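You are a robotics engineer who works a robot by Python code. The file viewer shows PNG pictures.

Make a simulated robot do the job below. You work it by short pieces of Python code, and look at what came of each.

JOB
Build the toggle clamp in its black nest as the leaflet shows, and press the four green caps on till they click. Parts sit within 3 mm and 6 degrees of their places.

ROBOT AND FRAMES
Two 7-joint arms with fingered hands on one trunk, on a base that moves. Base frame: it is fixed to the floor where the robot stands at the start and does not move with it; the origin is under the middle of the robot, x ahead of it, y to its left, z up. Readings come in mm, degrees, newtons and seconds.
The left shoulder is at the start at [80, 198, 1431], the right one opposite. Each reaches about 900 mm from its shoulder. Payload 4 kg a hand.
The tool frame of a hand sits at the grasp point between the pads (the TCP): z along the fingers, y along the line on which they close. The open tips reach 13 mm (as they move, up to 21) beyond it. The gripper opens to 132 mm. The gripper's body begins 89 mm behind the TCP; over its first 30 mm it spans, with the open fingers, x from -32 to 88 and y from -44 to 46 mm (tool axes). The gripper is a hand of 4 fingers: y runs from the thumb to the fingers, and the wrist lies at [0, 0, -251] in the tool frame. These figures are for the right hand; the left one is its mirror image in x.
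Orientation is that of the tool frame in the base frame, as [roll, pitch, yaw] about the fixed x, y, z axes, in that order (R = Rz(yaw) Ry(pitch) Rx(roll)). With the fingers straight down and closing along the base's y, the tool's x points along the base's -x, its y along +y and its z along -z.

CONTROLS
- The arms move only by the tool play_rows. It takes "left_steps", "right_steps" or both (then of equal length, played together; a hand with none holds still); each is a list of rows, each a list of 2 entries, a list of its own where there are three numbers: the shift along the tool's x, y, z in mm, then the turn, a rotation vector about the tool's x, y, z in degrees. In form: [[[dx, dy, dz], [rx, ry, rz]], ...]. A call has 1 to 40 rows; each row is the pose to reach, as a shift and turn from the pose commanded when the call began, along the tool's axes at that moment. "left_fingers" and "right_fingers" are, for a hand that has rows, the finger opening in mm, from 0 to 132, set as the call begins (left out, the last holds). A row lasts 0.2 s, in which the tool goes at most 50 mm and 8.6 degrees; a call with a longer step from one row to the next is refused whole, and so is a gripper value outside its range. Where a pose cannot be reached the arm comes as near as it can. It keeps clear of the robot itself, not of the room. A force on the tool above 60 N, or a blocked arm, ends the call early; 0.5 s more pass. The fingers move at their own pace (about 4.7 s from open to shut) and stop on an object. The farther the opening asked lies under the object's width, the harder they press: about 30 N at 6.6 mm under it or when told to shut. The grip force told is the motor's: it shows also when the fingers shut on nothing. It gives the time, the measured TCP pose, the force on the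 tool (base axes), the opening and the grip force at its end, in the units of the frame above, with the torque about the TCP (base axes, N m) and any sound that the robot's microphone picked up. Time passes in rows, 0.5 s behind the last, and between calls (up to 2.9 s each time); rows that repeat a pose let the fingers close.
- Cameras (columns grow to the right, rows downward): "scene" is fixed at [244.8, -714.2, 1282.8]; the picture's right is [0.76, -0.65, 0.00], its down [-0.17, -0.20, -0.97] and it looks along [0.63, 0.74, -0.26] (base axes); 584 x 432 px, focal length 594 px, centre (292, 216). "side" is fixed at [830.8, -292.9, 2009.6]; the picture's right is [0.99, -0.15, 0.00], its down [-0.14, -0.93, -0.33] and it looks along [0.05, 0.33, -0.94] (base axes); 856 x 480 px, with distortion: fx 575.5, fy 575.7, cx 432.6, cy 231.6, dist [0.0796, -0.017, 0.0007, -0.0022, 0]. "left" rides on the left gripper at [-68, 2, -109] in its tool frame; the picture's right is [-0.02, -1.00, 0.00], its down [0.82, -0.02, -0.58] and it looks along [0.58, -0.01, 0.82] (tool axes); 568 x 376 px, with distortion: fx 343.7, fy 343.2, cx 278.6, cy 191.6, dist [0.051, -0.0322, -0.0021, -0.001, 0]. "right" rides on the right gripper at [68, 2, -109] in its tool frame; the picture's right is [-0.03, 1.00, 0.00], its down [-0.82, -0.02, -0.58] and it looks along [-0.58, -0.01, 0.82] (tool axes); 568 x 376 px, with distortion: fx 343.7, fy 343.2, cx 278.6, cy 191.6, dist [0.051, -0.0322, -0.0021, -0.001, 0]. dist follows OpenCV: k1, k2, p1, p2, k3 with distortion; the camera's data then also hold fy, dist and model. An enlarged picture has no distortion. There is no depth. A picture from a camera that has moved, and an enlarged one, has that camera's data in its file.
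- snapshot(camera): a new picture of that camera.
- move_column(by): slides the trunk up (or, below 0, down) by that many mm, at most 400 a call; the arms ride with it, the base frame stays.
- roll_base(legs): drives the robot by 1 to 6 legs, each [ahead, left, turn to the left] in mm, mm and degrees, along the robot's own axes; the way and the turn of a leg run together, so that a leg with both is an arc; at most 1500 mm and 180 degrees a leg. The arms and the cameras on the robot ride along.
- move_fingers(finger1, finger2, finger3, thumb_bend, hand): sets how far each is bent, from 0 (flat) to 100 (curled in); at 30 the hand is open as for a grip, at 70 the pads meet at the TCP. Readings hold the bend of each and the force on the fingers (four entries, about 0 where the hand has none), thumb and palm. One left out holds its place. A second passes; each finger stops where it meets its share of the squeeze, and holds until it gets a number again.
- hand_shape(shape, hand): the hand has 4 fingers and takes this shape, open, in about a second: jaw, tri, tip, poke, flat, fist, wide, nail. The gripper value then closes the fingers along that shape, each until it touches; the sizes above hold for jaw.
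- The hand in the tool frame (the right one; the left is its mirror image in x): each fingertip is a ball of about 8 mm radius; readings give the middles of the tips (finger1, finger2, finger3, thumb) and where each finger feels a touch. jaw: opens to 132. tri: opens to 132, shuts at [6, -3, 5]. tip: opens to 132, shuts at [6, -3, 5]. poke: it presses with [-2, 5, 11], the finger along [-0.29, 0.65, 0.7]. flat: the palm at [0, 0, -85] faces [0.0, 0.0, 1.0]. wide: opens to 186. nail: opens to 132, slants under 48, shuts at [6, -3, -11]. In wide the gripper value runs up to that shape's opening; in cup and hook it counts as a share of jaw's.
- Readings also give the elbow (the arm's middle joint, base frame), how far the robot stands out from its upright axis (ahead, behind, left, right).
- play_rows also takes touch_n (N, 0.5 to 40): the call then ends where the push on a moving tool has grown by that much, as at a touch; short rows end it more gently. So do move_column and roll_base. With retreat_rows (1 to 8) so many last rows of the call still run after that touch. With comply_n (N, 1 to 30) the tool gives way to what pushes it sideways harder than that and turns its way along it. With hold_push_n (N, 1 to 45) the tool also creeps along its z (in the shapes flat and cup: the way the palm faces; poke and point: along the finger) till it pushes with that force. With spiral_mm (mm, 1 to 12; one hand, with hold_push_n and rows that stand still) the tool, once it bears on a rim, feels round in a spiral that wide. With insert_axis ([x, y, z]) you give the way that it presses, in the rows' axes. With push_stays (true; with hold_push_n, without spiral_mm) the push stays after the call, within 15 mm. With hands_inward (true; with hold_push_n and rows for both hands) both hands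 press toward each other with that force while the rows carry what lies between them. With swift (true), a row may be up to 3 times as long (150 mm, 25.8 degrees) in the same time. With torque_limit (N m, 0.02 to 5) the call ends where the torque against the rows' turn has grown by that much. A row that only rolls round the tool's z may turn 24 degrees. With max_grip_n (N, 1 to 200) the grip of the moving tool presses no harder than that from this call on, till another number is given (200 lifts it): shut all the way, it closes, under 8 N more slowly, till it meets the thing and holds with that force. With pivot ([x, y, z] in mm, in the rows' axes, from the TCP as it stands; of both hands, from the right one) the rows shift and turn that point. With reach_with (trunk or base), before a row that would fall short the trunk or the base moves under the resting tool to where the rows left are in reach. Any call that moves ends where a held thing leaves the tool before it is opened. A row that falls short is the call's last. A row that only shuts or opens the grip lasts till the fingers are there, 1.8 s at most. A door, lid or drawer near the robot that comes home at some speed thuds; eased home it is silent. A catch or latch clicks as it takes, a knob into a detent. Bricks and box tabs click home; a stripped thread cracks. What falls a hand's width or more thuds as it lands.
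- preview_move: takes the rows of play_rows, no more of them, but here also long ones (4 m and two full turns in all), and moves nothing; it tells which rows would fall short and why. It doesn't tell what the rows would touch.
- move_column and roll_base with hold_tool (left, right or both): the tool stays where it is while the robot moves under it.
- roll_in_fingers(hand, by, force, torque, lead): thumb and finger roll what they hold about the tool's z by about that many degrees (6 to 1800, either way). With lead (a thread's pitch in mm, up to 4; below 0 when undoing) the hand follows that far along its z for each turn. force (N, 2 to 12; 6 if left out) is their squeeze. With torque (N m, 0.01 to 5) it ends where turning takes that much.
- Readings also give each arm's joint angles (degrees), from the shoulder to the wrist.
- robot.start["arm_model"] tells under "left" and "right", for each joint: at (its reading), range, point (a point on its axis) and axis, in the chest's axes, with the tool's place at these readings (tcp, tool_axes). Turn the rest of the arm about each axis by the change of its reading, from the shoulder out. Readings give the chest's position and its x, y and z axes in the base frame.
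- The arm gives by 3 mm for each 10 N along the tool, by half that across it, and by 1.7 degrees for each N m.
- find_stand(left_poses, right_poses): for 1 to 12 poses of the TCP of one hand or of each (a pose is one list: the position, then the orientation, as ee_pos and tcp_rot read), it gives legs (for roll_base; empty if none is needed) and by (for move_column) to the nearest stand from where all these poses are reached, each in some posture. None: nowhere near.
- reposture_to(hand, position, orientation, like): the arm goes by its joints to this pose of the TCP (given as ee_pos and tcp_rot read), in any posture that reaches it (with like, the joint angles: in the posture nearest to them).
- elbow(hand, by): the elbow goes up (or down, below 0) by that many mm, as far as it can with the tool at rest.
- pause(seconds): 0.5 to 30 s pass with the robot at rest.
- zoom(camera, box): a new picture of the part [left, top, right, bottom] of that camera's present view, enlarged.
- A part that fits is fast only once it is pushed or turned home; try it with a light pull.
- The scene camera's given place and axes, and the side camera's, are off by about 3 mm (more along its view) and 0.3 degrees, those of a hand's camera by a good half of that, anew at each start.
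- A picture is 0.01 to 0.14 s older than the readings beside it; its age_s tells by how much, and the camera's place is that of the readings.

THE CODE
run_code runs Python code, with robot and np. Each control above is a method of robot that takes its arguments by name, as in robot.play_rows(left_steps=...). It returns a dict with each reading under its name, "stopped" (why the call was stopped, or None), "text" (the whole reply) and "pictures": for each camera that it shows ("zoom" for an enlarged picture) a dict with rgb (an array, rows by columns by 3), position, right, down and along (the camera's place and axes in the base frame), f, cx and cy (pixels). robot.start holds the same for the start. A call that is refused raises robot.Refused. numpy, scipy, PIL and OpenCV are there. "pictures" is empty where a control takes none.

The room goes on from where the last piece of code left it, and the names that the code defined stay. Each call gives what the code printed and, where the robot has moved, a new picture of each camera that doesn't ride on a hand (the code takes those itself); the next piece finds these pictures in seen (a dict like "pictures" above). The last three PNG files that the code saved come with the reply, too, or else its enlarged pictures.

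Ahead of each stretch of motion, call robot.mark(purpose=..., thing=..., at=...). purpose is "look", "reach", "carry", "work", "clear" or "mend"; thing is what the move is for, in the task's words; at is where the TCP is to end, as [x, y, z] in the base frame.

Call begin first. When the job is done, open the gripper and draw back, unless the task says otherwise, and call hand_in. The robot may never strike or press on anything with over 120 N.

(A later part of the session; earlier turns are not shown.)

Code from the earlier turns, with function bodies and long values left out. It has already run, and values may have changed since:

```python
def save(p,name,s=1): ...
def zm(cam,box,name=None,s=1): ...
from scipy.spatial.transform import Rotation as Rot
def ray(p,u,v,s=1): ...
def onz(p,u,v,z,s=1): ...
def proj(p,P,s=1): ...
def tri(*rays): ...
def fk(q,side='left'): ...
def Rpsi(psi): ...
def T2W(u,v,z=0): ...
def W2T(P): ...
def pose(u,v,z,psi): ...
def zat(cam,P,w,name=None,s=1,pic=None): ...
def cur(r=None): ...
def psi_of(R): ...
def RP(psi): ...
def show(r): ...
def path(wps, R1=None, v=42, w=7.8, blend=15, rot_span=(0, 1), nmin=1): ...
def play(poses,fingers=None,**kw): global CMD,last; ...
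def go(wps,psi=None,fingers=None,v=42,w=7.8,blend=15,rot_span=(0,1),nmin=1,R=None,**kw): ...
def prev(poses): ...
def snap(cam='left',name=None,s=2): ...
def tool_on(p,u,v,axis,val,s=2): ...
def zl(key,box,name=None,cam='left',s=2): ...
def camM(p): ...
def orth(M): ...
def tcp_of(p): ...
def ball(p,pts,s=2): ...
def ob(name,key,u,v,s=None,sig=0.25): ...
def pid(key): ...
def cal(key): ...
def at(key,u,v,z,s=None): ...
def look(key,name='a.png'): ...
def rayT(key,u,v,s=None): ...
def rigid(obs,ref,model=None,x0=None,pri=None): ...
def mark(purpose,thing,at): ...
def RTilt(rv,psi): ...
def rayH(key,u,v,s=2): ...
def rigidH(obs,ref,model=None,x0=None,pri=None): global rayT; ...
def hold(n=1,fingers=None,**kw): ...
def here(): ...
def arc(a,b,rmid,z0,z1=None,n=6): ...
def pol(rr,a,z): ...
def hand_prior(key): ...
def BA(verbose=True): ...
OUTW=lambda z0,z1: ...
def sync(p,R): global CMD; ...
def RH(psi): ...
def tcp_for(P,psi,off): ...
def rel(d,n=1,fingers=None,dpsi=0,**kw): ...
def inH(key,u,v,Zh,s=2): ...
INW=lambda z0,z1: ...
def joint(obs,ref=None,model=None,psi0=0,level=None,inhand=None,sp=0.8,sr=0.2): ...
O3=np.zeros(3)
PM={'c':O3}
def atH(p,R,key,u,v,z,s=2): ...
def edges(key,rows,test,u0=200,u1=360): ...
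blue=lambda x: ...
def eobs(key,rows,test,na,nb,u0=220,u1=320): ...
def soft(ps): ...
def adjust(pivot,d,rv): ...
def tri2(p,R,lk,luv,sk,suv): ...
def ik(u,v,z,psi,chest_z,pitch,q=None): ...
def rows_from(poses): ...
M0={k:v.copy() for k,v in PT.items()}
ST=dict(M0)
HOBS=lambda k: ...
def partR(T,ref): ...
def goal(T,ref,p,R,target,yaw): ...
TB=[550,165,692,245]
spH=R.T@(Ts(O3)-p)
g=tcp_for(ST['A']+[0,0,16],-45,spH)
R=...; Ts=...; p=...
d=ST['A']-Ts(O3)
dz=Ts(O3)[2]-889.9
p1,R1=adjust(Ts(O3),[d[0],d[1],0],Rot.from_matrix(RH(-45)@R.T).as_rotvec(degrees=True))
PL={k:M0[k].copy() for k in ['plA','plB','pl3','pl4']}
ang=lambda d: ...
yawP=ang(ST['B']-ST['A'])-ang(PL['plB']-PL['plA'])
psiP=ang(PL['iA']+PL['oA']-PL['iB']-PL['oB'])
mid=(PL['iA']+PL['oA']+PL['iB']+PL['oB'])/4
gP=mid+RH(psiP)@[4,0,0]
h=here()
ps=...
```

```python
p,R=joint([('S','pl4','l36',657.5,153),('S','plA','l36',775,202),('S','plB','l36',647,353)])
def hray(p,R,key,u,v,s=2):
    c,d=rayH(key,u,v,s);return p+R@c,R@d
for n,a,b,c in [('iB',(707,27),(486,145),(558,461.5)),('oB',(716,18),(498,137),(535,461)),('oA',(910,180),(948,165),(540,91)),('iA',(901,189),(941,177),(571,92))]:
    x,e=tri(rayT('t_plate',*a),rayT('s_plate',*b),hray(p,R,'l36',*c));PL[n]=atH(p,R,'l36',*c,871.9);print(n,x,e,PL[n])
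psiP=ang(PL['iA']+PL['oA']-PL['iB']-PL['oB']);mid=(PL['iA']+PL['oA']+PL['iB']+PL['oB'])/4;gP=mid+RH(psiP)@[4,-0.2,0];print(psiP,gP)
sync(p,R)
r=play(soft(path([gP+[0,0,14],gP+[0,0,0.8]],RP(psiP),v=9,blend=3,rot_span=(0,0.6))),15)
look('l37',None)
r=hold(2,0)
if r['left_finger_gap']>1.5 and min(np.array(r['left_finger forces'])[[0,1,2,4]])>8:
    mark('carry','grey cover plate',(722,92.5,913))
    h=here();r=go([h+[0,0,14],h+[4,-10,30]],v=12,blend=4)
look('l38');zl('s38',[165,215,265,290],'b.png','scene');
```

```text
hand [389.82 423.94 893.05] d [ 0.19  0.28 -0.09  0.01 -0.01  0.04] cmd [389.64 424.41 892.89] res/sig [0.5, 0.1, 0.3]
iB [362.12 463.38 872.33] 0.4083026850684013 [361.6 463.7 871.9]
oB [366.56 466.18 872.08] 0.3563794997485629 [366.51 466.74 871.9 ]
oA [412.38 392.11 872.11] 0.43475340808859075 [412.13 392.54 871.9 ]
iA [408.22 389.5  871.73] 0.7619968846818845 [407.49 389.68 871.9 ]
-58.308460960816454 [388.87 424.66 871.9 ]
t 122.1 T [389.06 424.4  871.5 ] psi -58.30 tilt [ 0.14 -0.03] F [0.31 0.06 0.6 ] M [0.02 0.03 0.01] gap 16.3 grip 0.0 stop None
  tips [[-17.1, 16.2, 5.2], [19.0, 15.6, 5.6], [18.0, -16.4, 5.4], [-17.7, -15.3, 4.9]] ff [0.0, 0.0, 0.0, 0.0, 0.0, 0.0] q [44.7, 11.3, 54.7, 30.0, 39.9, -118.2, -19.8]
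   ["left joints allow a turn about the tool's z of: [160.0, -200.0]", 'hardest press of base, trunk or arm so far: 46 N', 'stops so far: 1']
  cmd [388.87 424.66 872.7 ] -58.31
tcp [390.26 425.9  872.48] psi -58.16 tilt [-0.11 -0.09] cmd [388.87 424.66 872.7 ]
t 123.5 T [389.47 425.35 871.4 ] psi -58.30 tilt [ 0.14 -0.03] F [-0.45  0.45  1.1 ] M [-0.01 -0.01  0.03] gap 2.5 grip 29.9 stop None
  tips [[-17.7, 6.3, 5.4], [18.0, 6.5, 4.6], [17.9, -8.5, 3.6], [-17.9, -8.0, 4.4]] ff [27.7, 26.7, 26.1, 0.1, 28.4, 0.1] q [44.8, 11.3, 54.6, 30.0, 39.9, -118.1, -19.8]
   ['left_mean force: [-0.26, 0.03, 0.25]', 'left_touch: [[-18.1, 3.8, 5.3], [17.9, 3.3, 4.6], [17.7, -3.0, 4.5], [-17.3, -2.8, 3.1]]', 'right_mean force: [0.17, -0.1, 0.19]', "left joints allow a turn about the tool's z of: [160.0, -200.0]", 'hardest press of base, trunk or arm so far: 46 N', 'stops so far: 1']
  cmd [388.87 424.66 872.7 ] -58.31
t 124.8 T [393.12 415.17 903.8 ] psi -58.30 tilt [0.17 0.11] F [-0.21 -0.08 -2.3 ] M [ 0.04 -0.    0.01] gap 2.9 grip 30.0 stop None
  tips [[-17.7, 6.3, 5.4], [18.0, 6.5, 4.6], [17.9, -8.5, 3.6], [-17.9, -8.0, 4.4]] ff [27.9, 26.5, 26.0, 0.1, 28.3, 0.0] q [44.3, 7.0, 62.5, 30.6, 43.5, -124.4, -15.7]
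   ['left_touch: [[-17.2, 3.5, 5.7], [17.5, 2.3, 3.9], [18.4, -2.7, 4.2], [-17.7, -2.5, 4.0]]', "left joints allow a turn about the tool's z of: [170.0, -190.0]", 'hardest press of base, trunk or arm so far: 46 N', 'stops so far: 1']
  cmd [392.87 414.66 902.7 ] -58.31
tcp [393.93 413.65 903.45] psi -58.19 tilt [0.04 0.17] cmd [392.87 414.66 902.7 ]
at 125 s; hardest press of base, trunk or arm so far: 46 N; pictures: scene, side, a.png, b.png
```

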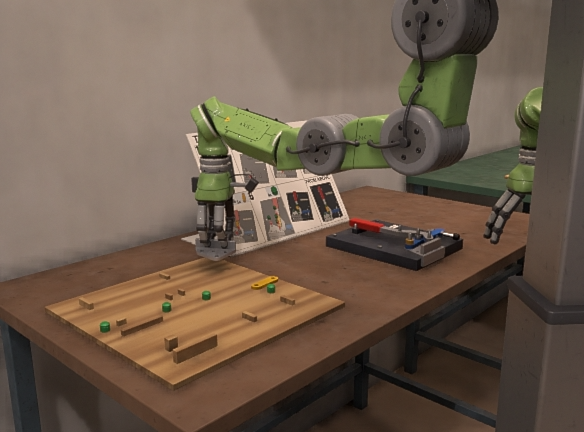

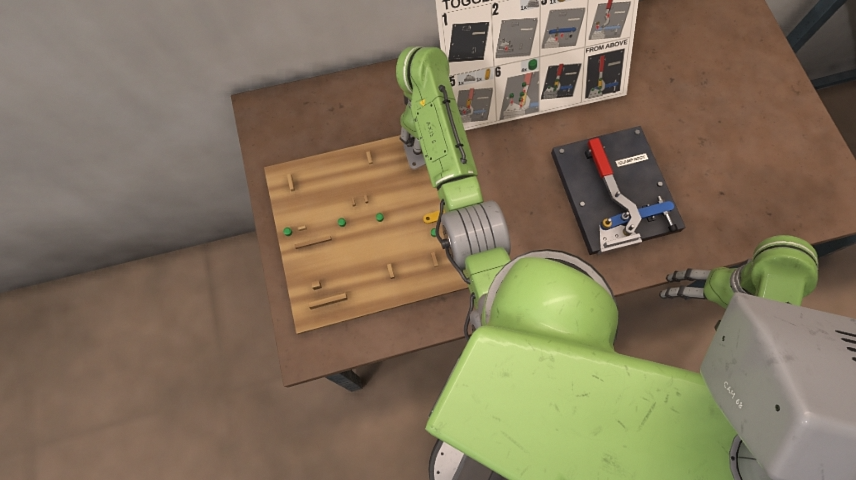

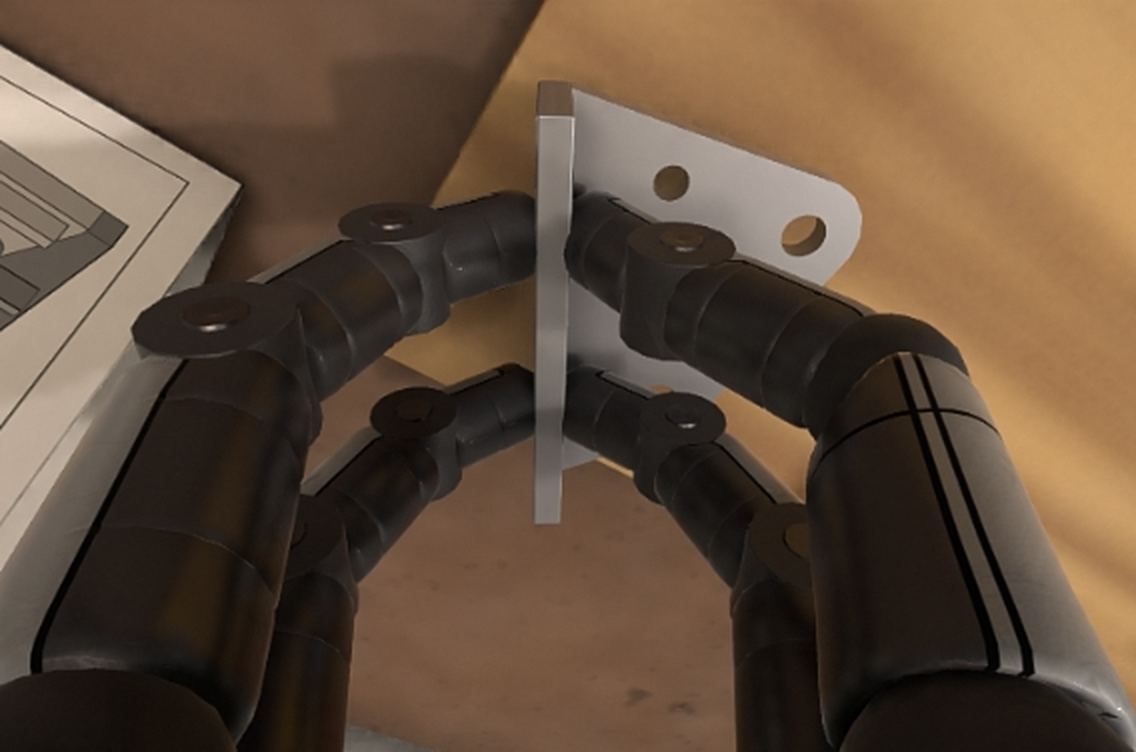

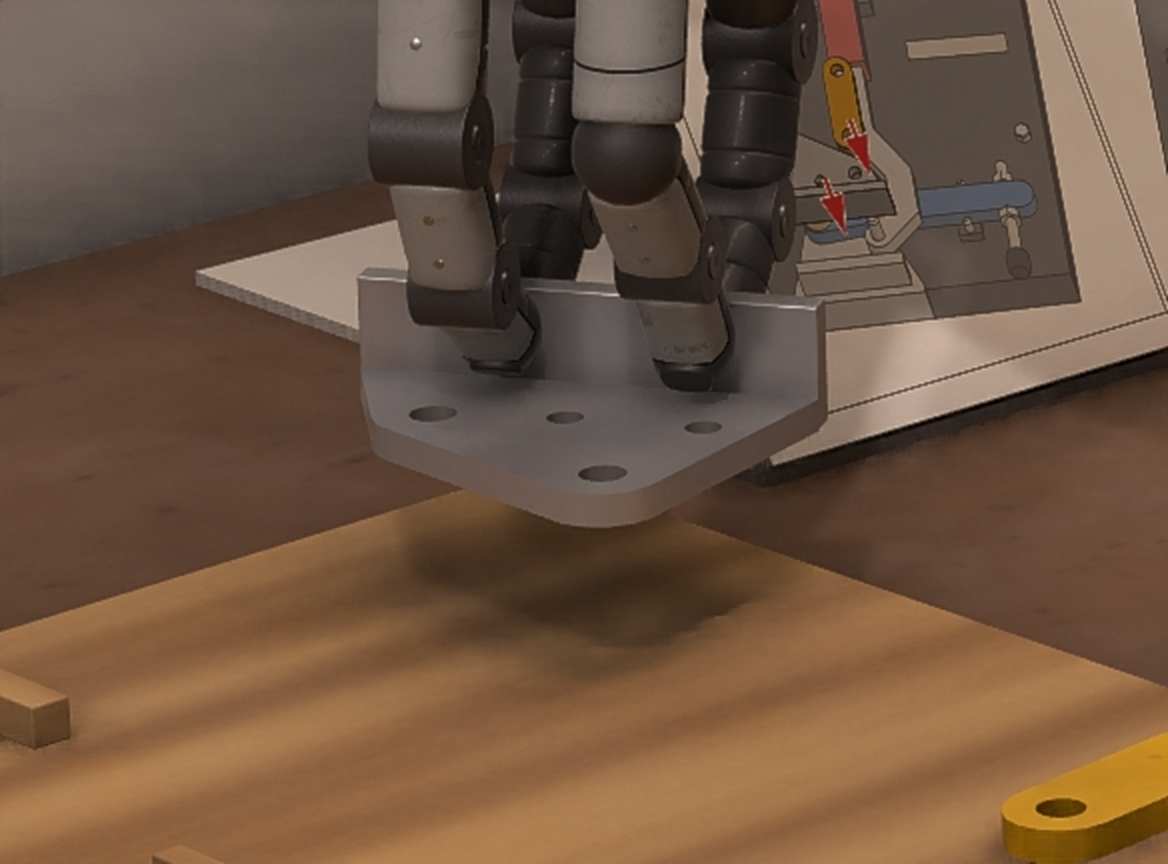

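```python
POBS=lambda k:[('P','pl4',k,671.5,183),('P','plA',k,803.5,235.5),('P','oA',k,537,116),('P','iA',k,574,117),('P','oB',k,534.5,523),('P','iB',k,561,523.5)]
PL['m']=(PL['plA']+PL['plB'])/2
Tp,p,R=joint(POBS('l38')+[('P','plB','s38',432.5,413.5),('P','pl3','s38',565,417),('P','pl4','s38',702.5,427),('P','plA','s38',602.5,473),('P','iB','s38',358,276),('P','oA','s38',825,298)],PL['m'],PL)
ST['A']=at('t36',545.5,490.5,905.3);ST['B']=at('t36',751,546,905.3);ST['C']=at('t36',705,433.5,905.3);print(ST['A'],ST['B'])
yawP=ang(ST['B']-ST['A'])-ang(PL['plB']-PL['plA']);AB=(ST['A']+ST['B'])/2
g,Rg=goal(Tp,PL['m'],p,R,AB+[0,0,12],yawP);print(g,psi_of(Rg))
sync(p,R)
ps=soft(path([here()+[15,-18,25],pol(440,72,938),pol(425,54,942),pol(405,40,945),g+[-2,8,11],g],Rg,blend=10,rot_span=(0.04,0.9),w=8.2));print(len(ps));prev(ps)
r=play(ps);look('l39');zl('s39',[375,195,472,267],'b.png','scene');
```

```text
hand [393.35 414.09 903.38] d [-0.18 -0.32 -0.24  0.01 -0.02 -0.18] cmd [392.87 414.66 902.7 ] res/sig [0.6, 0.2, 0.9, 0.4, 0.1, 0.7, 1.5, 0.5, 1.0, 0.6, 0.8, 2.4]
part [358.74 399.64 885.88] rot [ 0.93 -0.39 -0.27] in hand [ -5.79 -37.1  -17.38] [ 0.84  0.16 58.15]
[708.95 141.91 905.3 ] [748.93 117.21 905.3 ]
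[722.8   92.35 934.33] -180.76896383734316
21
every row is in reach
left fingertips at the last pose, as now bent (base frame): [[1250.0, 9.0, 930.0], [1286.0, 13.0, 931.0], [1284.0, 28.0, 931.0], [1248.0, 24.0, 931.0]]
t 129.9 T [723.13  94.31 935.  ] psi -180.70 tilt [-0.89  0.41] F [ 0.52  0.14 -3.  ] M [-0.04  0.03  0.02] gap 2.9 grip 29.7 stop None
  tips [[-17.7, 6.3, 5.4], [18.0, 6.5, 4.6], [17.9, -8.5, 3.6], [-17.9, -8.0, 4.4]] ff [28.1, 26.3, 26.3, 0.1, 28.3, 0.2] q [-18.0, -31.0, 85.1, 56.0, 55.8, -143.4, -63.0]
   ['left_touch: [[-17.8, 3.0, 4.8], [18.1, 2.2, 3.9], [17.7, -4.4, 3.7], [-17.5, -4.5, 3.9]]', "left joints allow a turn about the tool's z of: [120.0, -240.0]", 'hardest press of base, trunk or arm so far: 46 N', 'stops so far: 1']
  cmd [722.8   92.35 934.33] -180.77
tcp [722.37  95.68 934.59] psi -180.51 tilt [-0.96  0.32] cmd [722.8   92.35 934.33]
at 130 s; hardest press of base, trunk or arm so far: 46 N; pictures: scene, side, a.png, b.png
```

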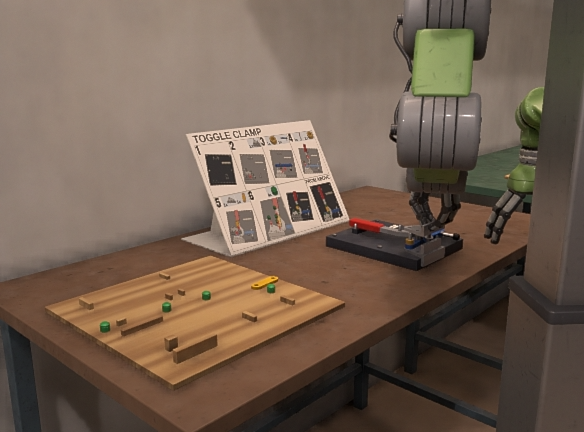

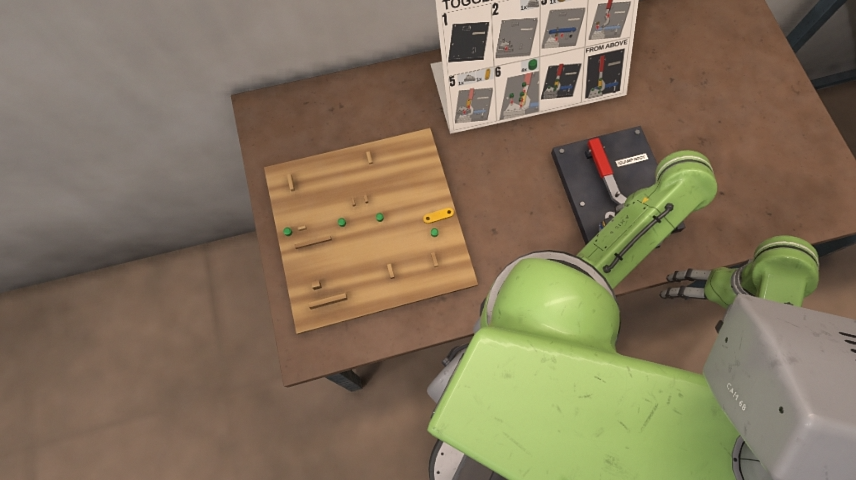

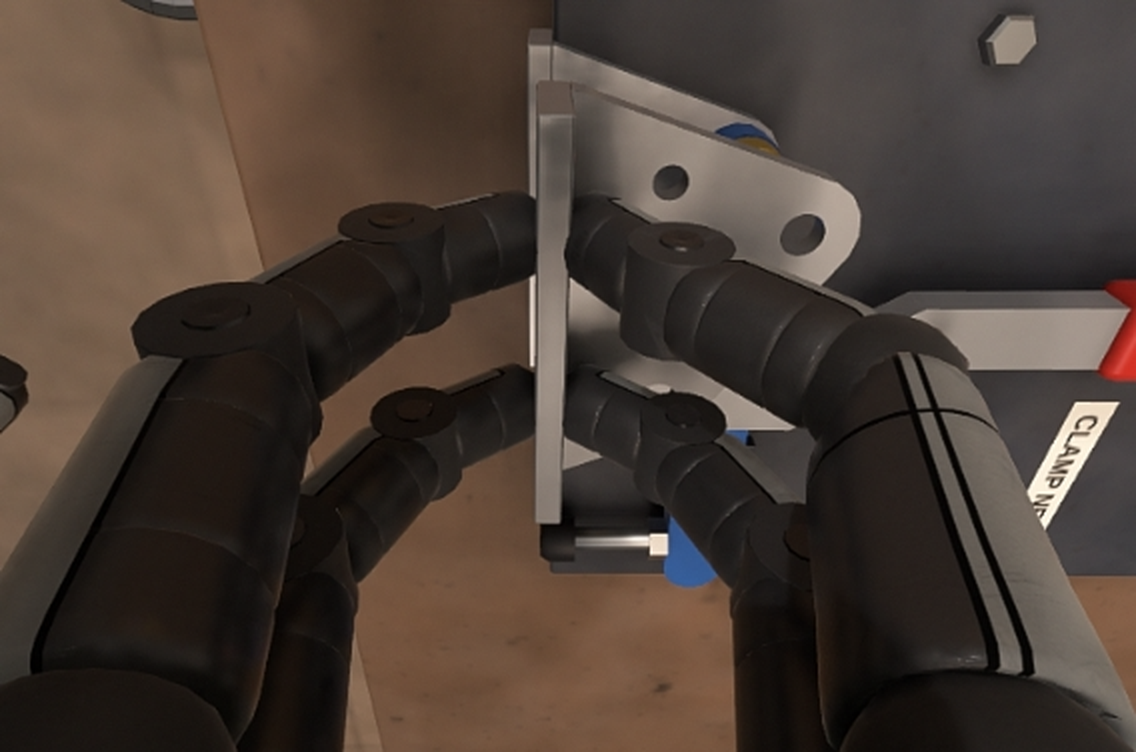

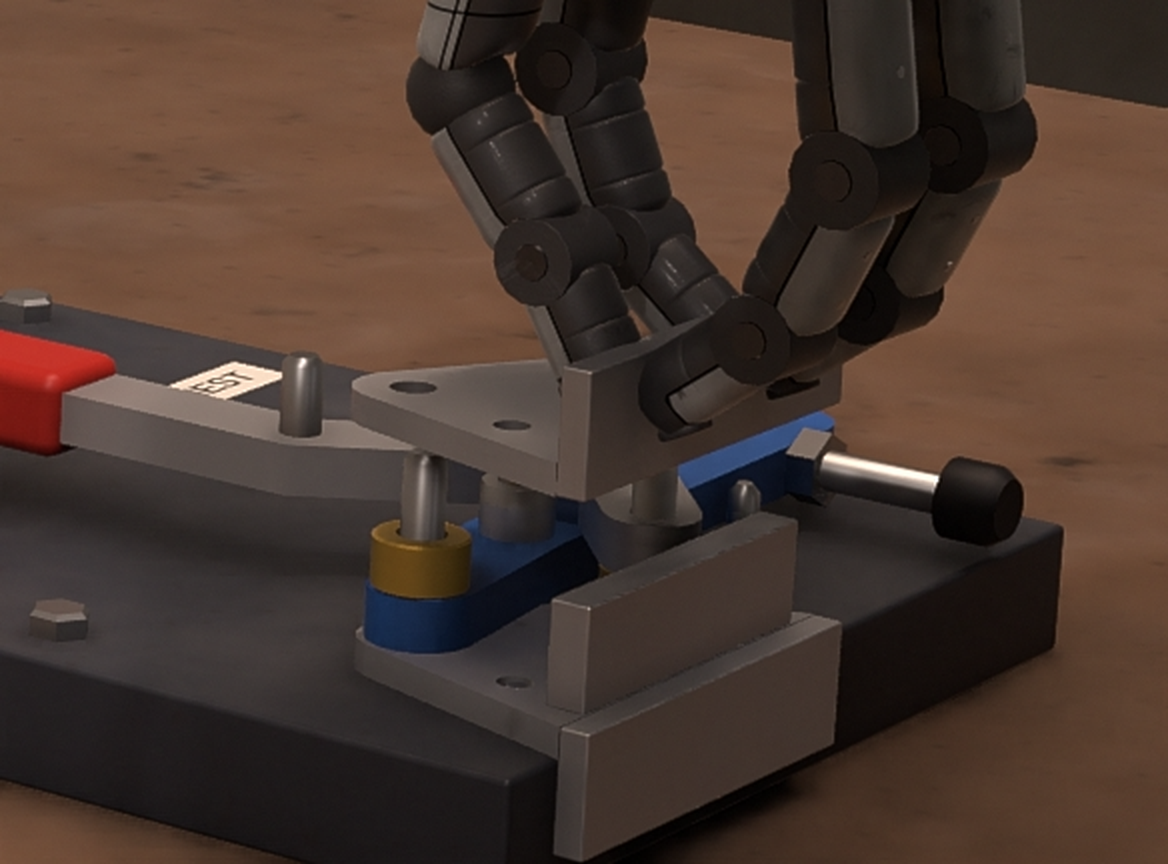

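```python
POBS=lambda k:[('P','pl4',k,671,182),('P','plA',k,802.5,234),('P','oA',k,537,114.5),('P','iA',k,574,115.5),('P','oB',k,536,522.5),('P','iB',k,561.5,523)]
Tp,p,R=joint(POBS('l39')+[('P','pl4','s39',512,425),('P','plA','s39',413.5,387),('P','oA','s39',587,374),('P','iA','s39',564,369),('S','boltL','l39',1013,41),('S','n_fr','l39',551,573),('S','lab_fl','l39',1074,402),('S','lab_bl','l39',1120,402),('L',(1,96.1,863.6),'l39',553,15)],PL['m'],PL,psi0=yawP)
print(ST['A']-Tp(PL['plA']),ST['B']-Tp(PL['plB']))
g,Rg=goal(Tp,PL['m'],p,R,AB+[0,0.4,7.8],yawP);sync(p,R)
r=play(soft(path([g],Rg,v=5,nmin=2)));look('l40');zl('s40',[375,195,472,267],'b.png','scene');zl('l40a',[250,0,550,200],'c.png');
```

```text
hand [722.45  95.21 935.13] d [-0.3   0.22  0.34  0.14  0.05 -0.07] cmd [722.8   92.35 934.33] res/sig [1.0, 0.5, 1.1, 0.5, 0.6, 0.2, 0.4, 1.1, 2.3, 1.5, 0.3, 0.6, 1.5, 0.4, 0.4]
part [728.46 132.39 917.24] rot [-0.58 -0.    0.22] in hand [ -5.87 -37.09 -18.12] [ 1.48  0.35 58.27]
[  0.28  -2.6  -11.79] [  0.69  -3.06 -12.08]
t 131.4 T [723.26  92.79 929.4 ] psi -180.80 tilt [-0.68  1.11] F [ 0.19  0.78 -2.8 ] M [-0.04  0.02  0.03] gap 2.9 grip 30.2 stop None
  tips [[-17.7, 6.3, 5.4], [18.0, 6.5, 4.6], [17.9, -8.5, 3.6], [-17.9, -8.0, 4.4]] ff [28.2, 26.5, 26.3, 0.0, 28.2, 0.1] q [-18.7, -29.8, 80.8, 60.1, 56.2, -144.7, -61.5]
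   ['left_touch: [[-18.1, 3.5, 4.8], [18.0, 1.8, 3.4], [18.1, -3.9, 4.4], [-18.3, -4.8, 4.7]]', "left joints allow a turn about the tool's z of: [120.0, -240.0]", 'hardest press of base, trunk or arm so far: 46 N', 'stops so far: 1']
  cmd [722.79  92.63 930.62] -180.89
tcp [723.24  92.35 930.67] psi -180.60 tilt [-0.65  1.02] cmd [722.79  92.63 930.62]
at 131 s; hardest press of base, trunk or arm so far: 46 N; pictures: scene, side, a.png, b.png, c.png
```

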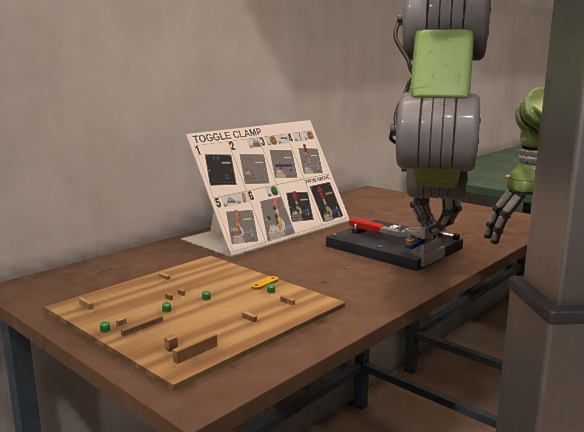

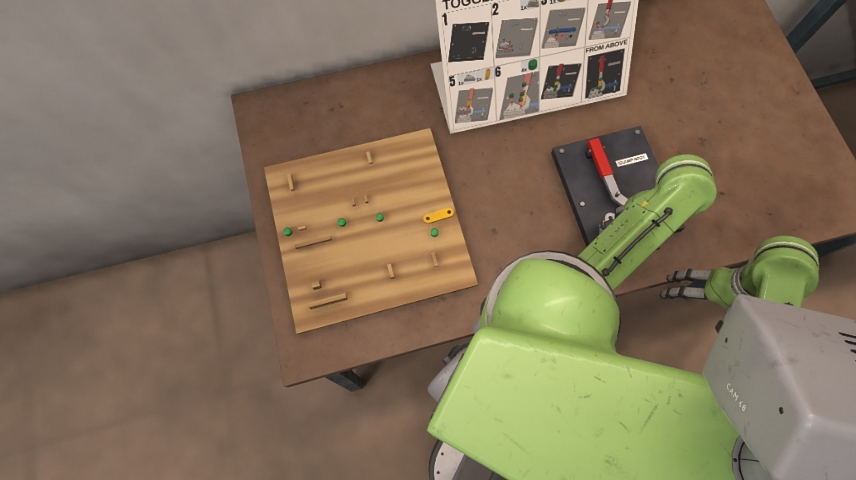

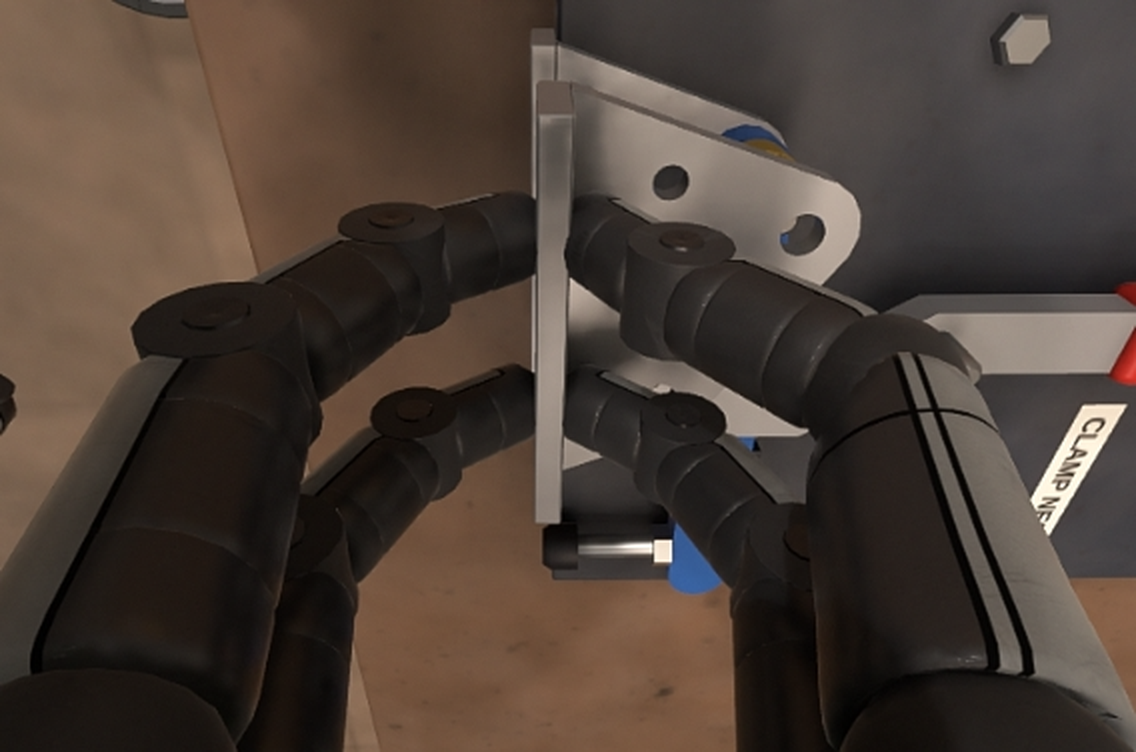

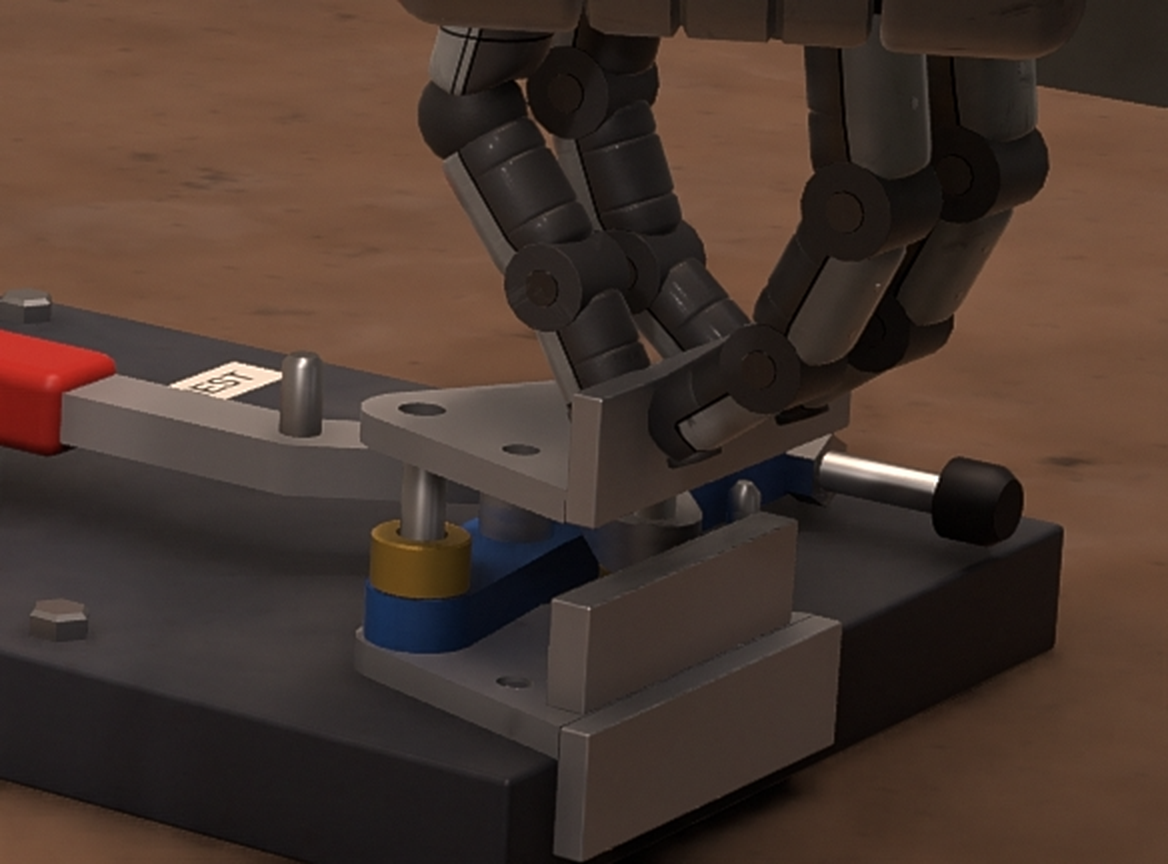

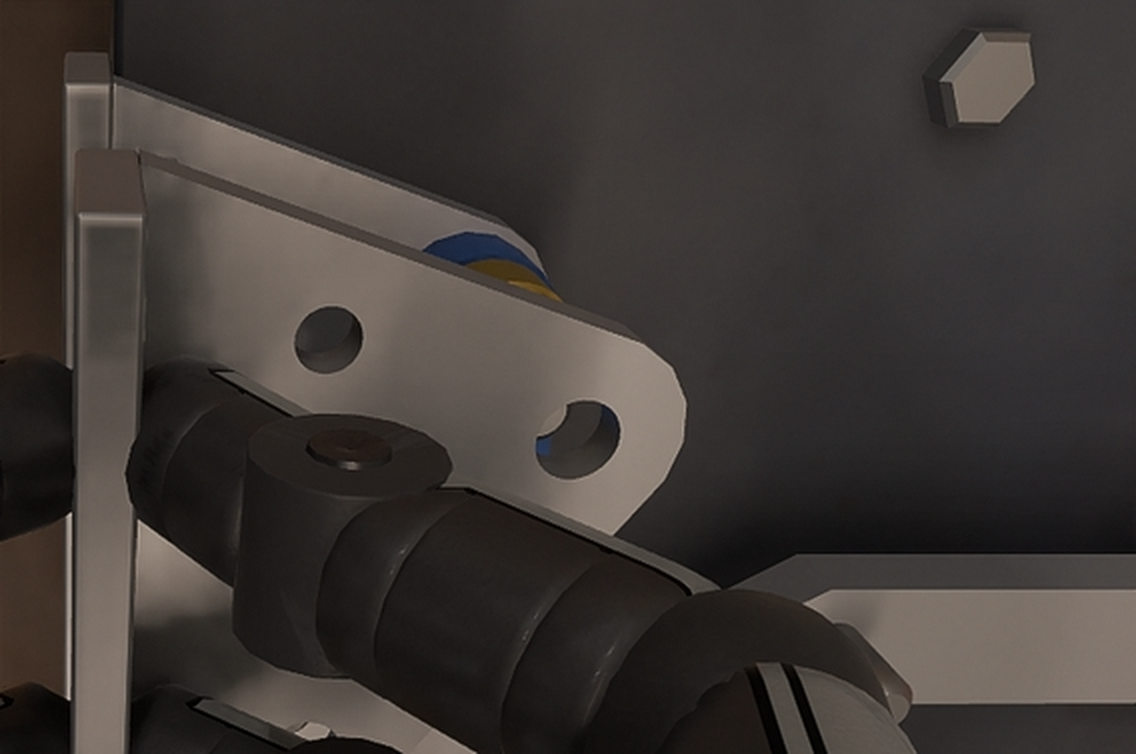

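```python
Tp,p,R=joint(POBS('l40')+[('P','plA','l40a',578,439.5),('P','pl4','s40',520.5,449.5),('P','plA','s40',421.5,409),('P','oA','s40',601,401),('P','iA','s40',574,395),('S','A','l40a',542,412),('S','boltL','l40a',993,82),('S','n_fr','l40',553,579),('S','lab_fl','l40',1082,404),('S','lab_bl','l40',1127,404),('L',(1,96.1,863.6),'l40a',115,30)],PL['m'],PL,psi0=yawP)
print(ST['A']-Tp(PL['plA']),ST['B']-Tp(PL['plB']))
z0=Tp(PL['m'])[2];dz=z0-895.7
assert np.abs((AB-Tp(PL['m']))[:2]).max()<1.5
g,Rg=goal(Tp,PL['m'],p,R,[*AB[:2],z0],yawP);sync(p,R)
r=play([(T2W(*(g-[0,0,z*dz])),Rg) for z in [.02,.09,.2,.33,.5,.68,.84,.95,1.03]],touch_n=5)
look('l41');zl('s41',[375,195,472,267],'b.png','scene');
```

```text
hand [722.49  93.32 930.43] d [-0.76  0.75  0.39  0.19 -0.16  0.1 ] cmd [722.79  92.63 930.62] res/sig [1.2, 0.4, 1.6, 1.5, 0.6, 0.3, 1.5, 0.6, 1.9, 1.0, 1.2, 3.2, 0.7, 0.3, 0.8, 0.5, 0.1]
part [728.59 130.7  913.39] rot [0.48 0.   0.43] in hand [ -5.87 -37.06 -17.8 ] [ 0.97  0.08 58.41]
[ 0.19 -0.83 -8.17] [ 0.51 -1.44 -8.01]
t 133.5 T [723.84  91.71 913.8 ] psi -181.20 tilt [-0.59  0.51] F [-0.76 -1.32  1.  ] M [ 0.02 -0.04  0.04] gap 3.1 grip 29.6 stop None
  tips [[-17.7, 6.3, 5.4], [18.0, 6.5, 4.6], [17.9, -8.5, 3.6], [-19.9, -7.3, 3.7]] ff [29.1, 26.8, 27.3, 0.0, 28.2, 0.0] q [-18.5, -28.8, 77.1, 61.2, 54.3, -141.5, -64.3]
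   ['left_touch: [[-17.9, 3.0, 4.2], [18.6, 1.9, 4.7], [18.2, -3.6, 4.6], [-17.7, -3.1, 3.9]]', "left joints allow a turn about the tool's z of: [120.0, -240.0]", 'hardest press of base, trunk or arm so far: 46 N', 'stops so far: 1']
  cmd [722.56  92.37 912.52] -181.03
tcp [723.16  90.89 913.94] psi -181.07 tilt [-0.48  0.52] cmd [722.56  92.37 912.52]
at 133 s; hardest press of base, trunk or arm so far: 46 N; pictures: scene, side, a.png, b.png
```

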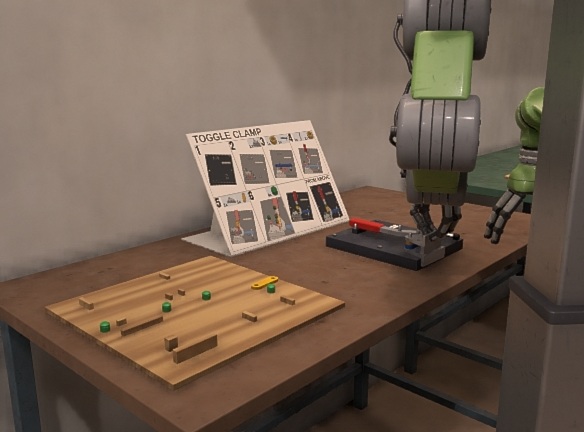

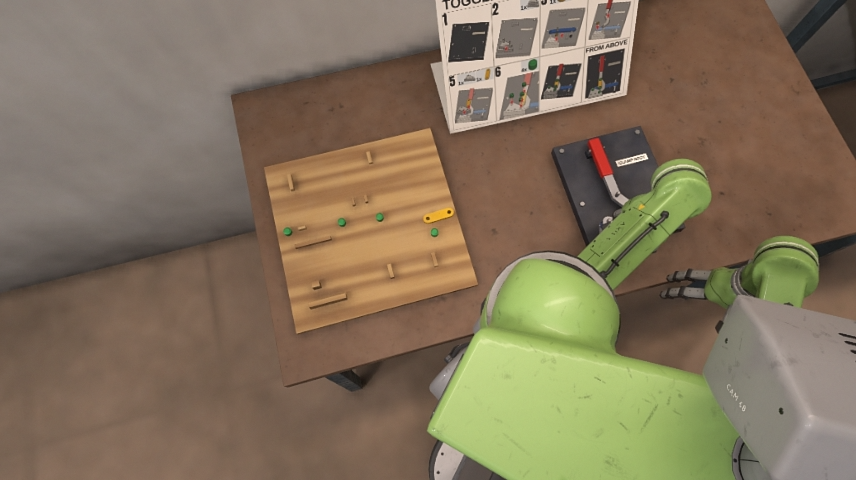

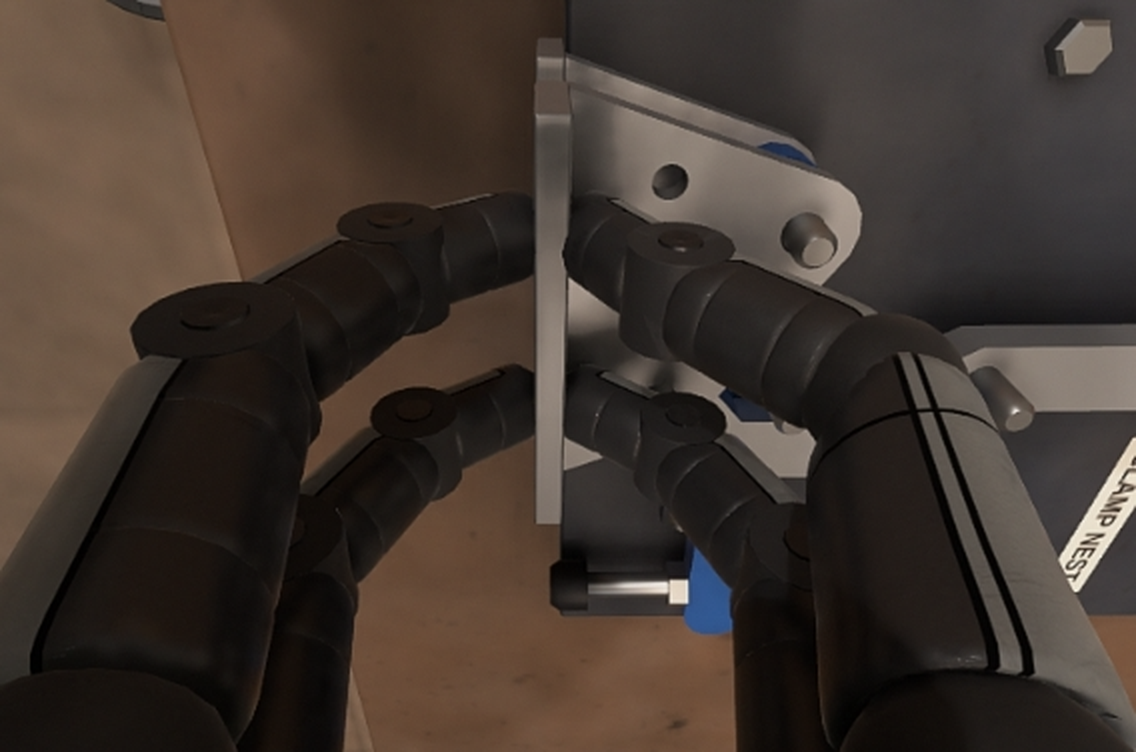

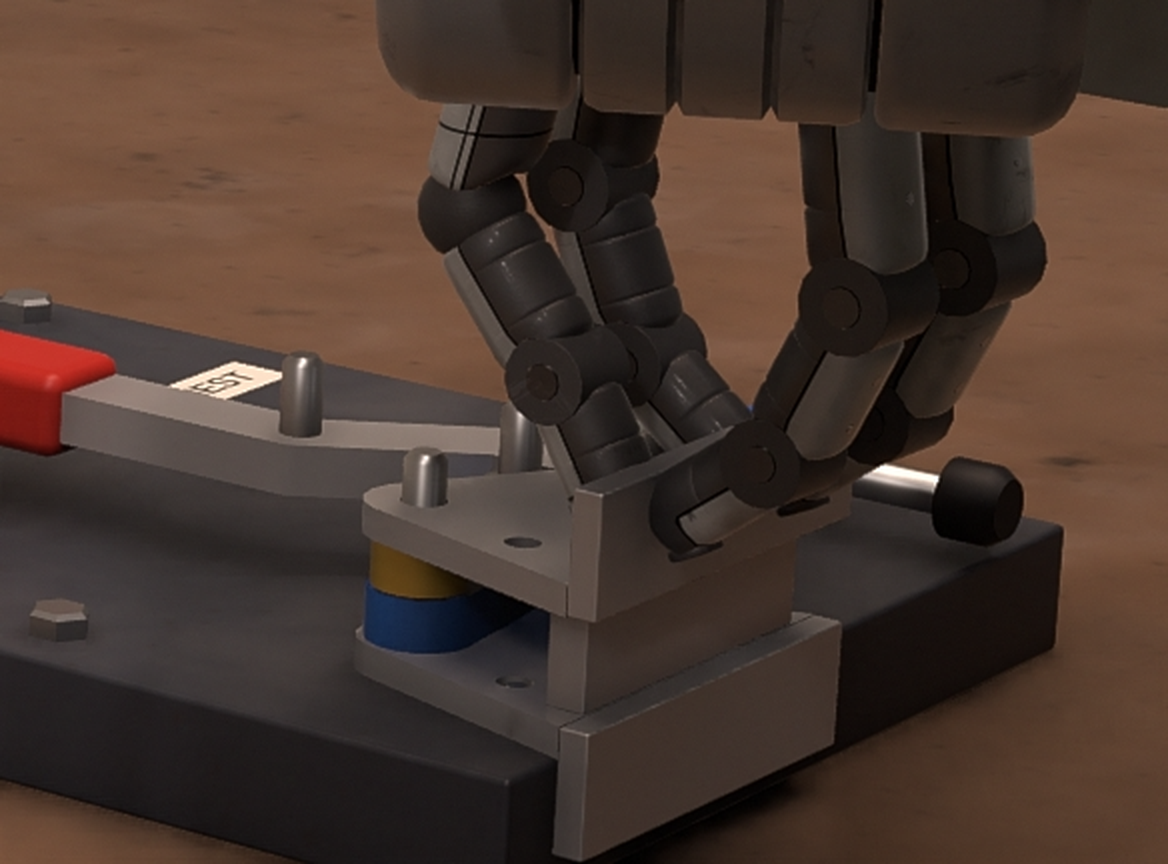

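```python
for pt in [20,10,0]: print(pt,ik(386,262,860,-177,1351,pt,[45,-30,60,70,45,-130,-135]),ik(386,262,900,-177,1351,pt,[45,-30,60,70,45,-130,-135]))
sync(*hand_prior('l41'))
mark('clear','grey cover plate',(722,135,945))
r=rel([0,0,0.8],3,13)
h=here();r=go([h+[0,0,27],h+[-1,45,30]],-180,v=24,blend=6,rot_span=(0.4,1))
mark('reach','yellow link',(386,262,858))
r=robot.hand_shape(shape='nail',hand='left');last=r;show(r)
look('l42');zl('s42',[360,195,457,267],'b.png','scene');
```

```text
20 (array([  46.,  -14.,   33.,   91.,   56., -142., -124.]), np.float64(0.0)) (array([  46.,  -26.,   60.,   76.,   56., -142., -124.]), np.float64(0.0))
10 (array([  46.,  -32.,   68.,   64.,   44., -124., -136.]), np.float64(0.0)) (array([  46.,  -40.,   87.,   53.,   44., -124., -136.]), np.float64(0.0))
0 (array([  46.,  -41.,   92.,   39.,   35., -110., -144.]), np.float64(0.0)) (array([  46.,  -47.,  108.,   29.,   35., -110., -144.]), np.float64(0.0))
t 135.3 T [723.74  91.72 913.6 ] psi -181.30 tilt [-0.59  0.51] F [-1.02  0.72  0.5 ] M [0.01 0.01 0.01] gap 13.3 grip 0.1 stop None
  tips [[-18.5, 14.1, 5.5], [17.9, 13.5, 4.4], [18.2, -14.4, 5.2], [-18.7, -14.0, 5.1]] ff [0.0, 0.0, 0.0, 0.0, 0.1, 0.1] q [-18.6, -28.8, 77.1, 61.2, 54.3, -141.6, -64.4]
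   ["left joints allow a turn about the tool's z of: [120.0, -240.0]", 'hardest press of base, trunk or arm so far: 46 N', 'stops so far: 1']
  cmd [723.5   91.3  914.67] -181.13
t 136.6 T [721.64 135.35 943.2 ] psi -180.30 tilt [-0.4 -0.2] F [ 0.74 -0.59  0.1 ] M [ 0.01  0.02 -0.01] gap 13.4 grip 0.1 stop None
  tips [[-18.5, 14.1, 5.5], [17.9, 13.5, 4.4], [18.2, -14.4, 5.2], [-18.7, -14.0, 5.1]] ff [0.0, 0.1, 0.0, 0.0, 0.0, 0.1] q [-12.1, -23.6, 80.9, 54.5, 59.0, -146.5, -65.7]
   ["left joints allow a turn about the tool's z of: [120.0, -240.0]", 'hardest press of base, trunk or arm so far: 46 N', 'stops so far: 1']
  cmd [722.5  136.3  944.67] -180.00
t 137.5 T [721.66 135.55 943.2 ] psi -180.30 tilt [-0.4 -0.1] F [ 0.74  0.32 -0.5 ] M [ 0.01  0.01 -0.01] gap 124.6 grip 0.2 stop None
  tips [[-18.0, 71.7, 5.6], [18.1, 71.8, 5.6], [17.6, -73.4, 5.6], [-18.9, -74.5, 6.2]] ff [0.1, 0.0, 0.0, 0.0, 0.0, 0.0] q [-12.1, -23.6, 80.8, 54.6, 58.9, -146.5, -65.8]
   ['hardest press of base, trunk or arm so far: 46 N', 'stops so far: 1']
tcp [722.67 137.09 943.85] psi -180.30 tilt [-0.21  0.02] cmd [722.5  136.3  944.67]
at 138 s; hardest press of base, trunk or arm so far: 46 N; pictures: scene, side, a.png, b.png
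```

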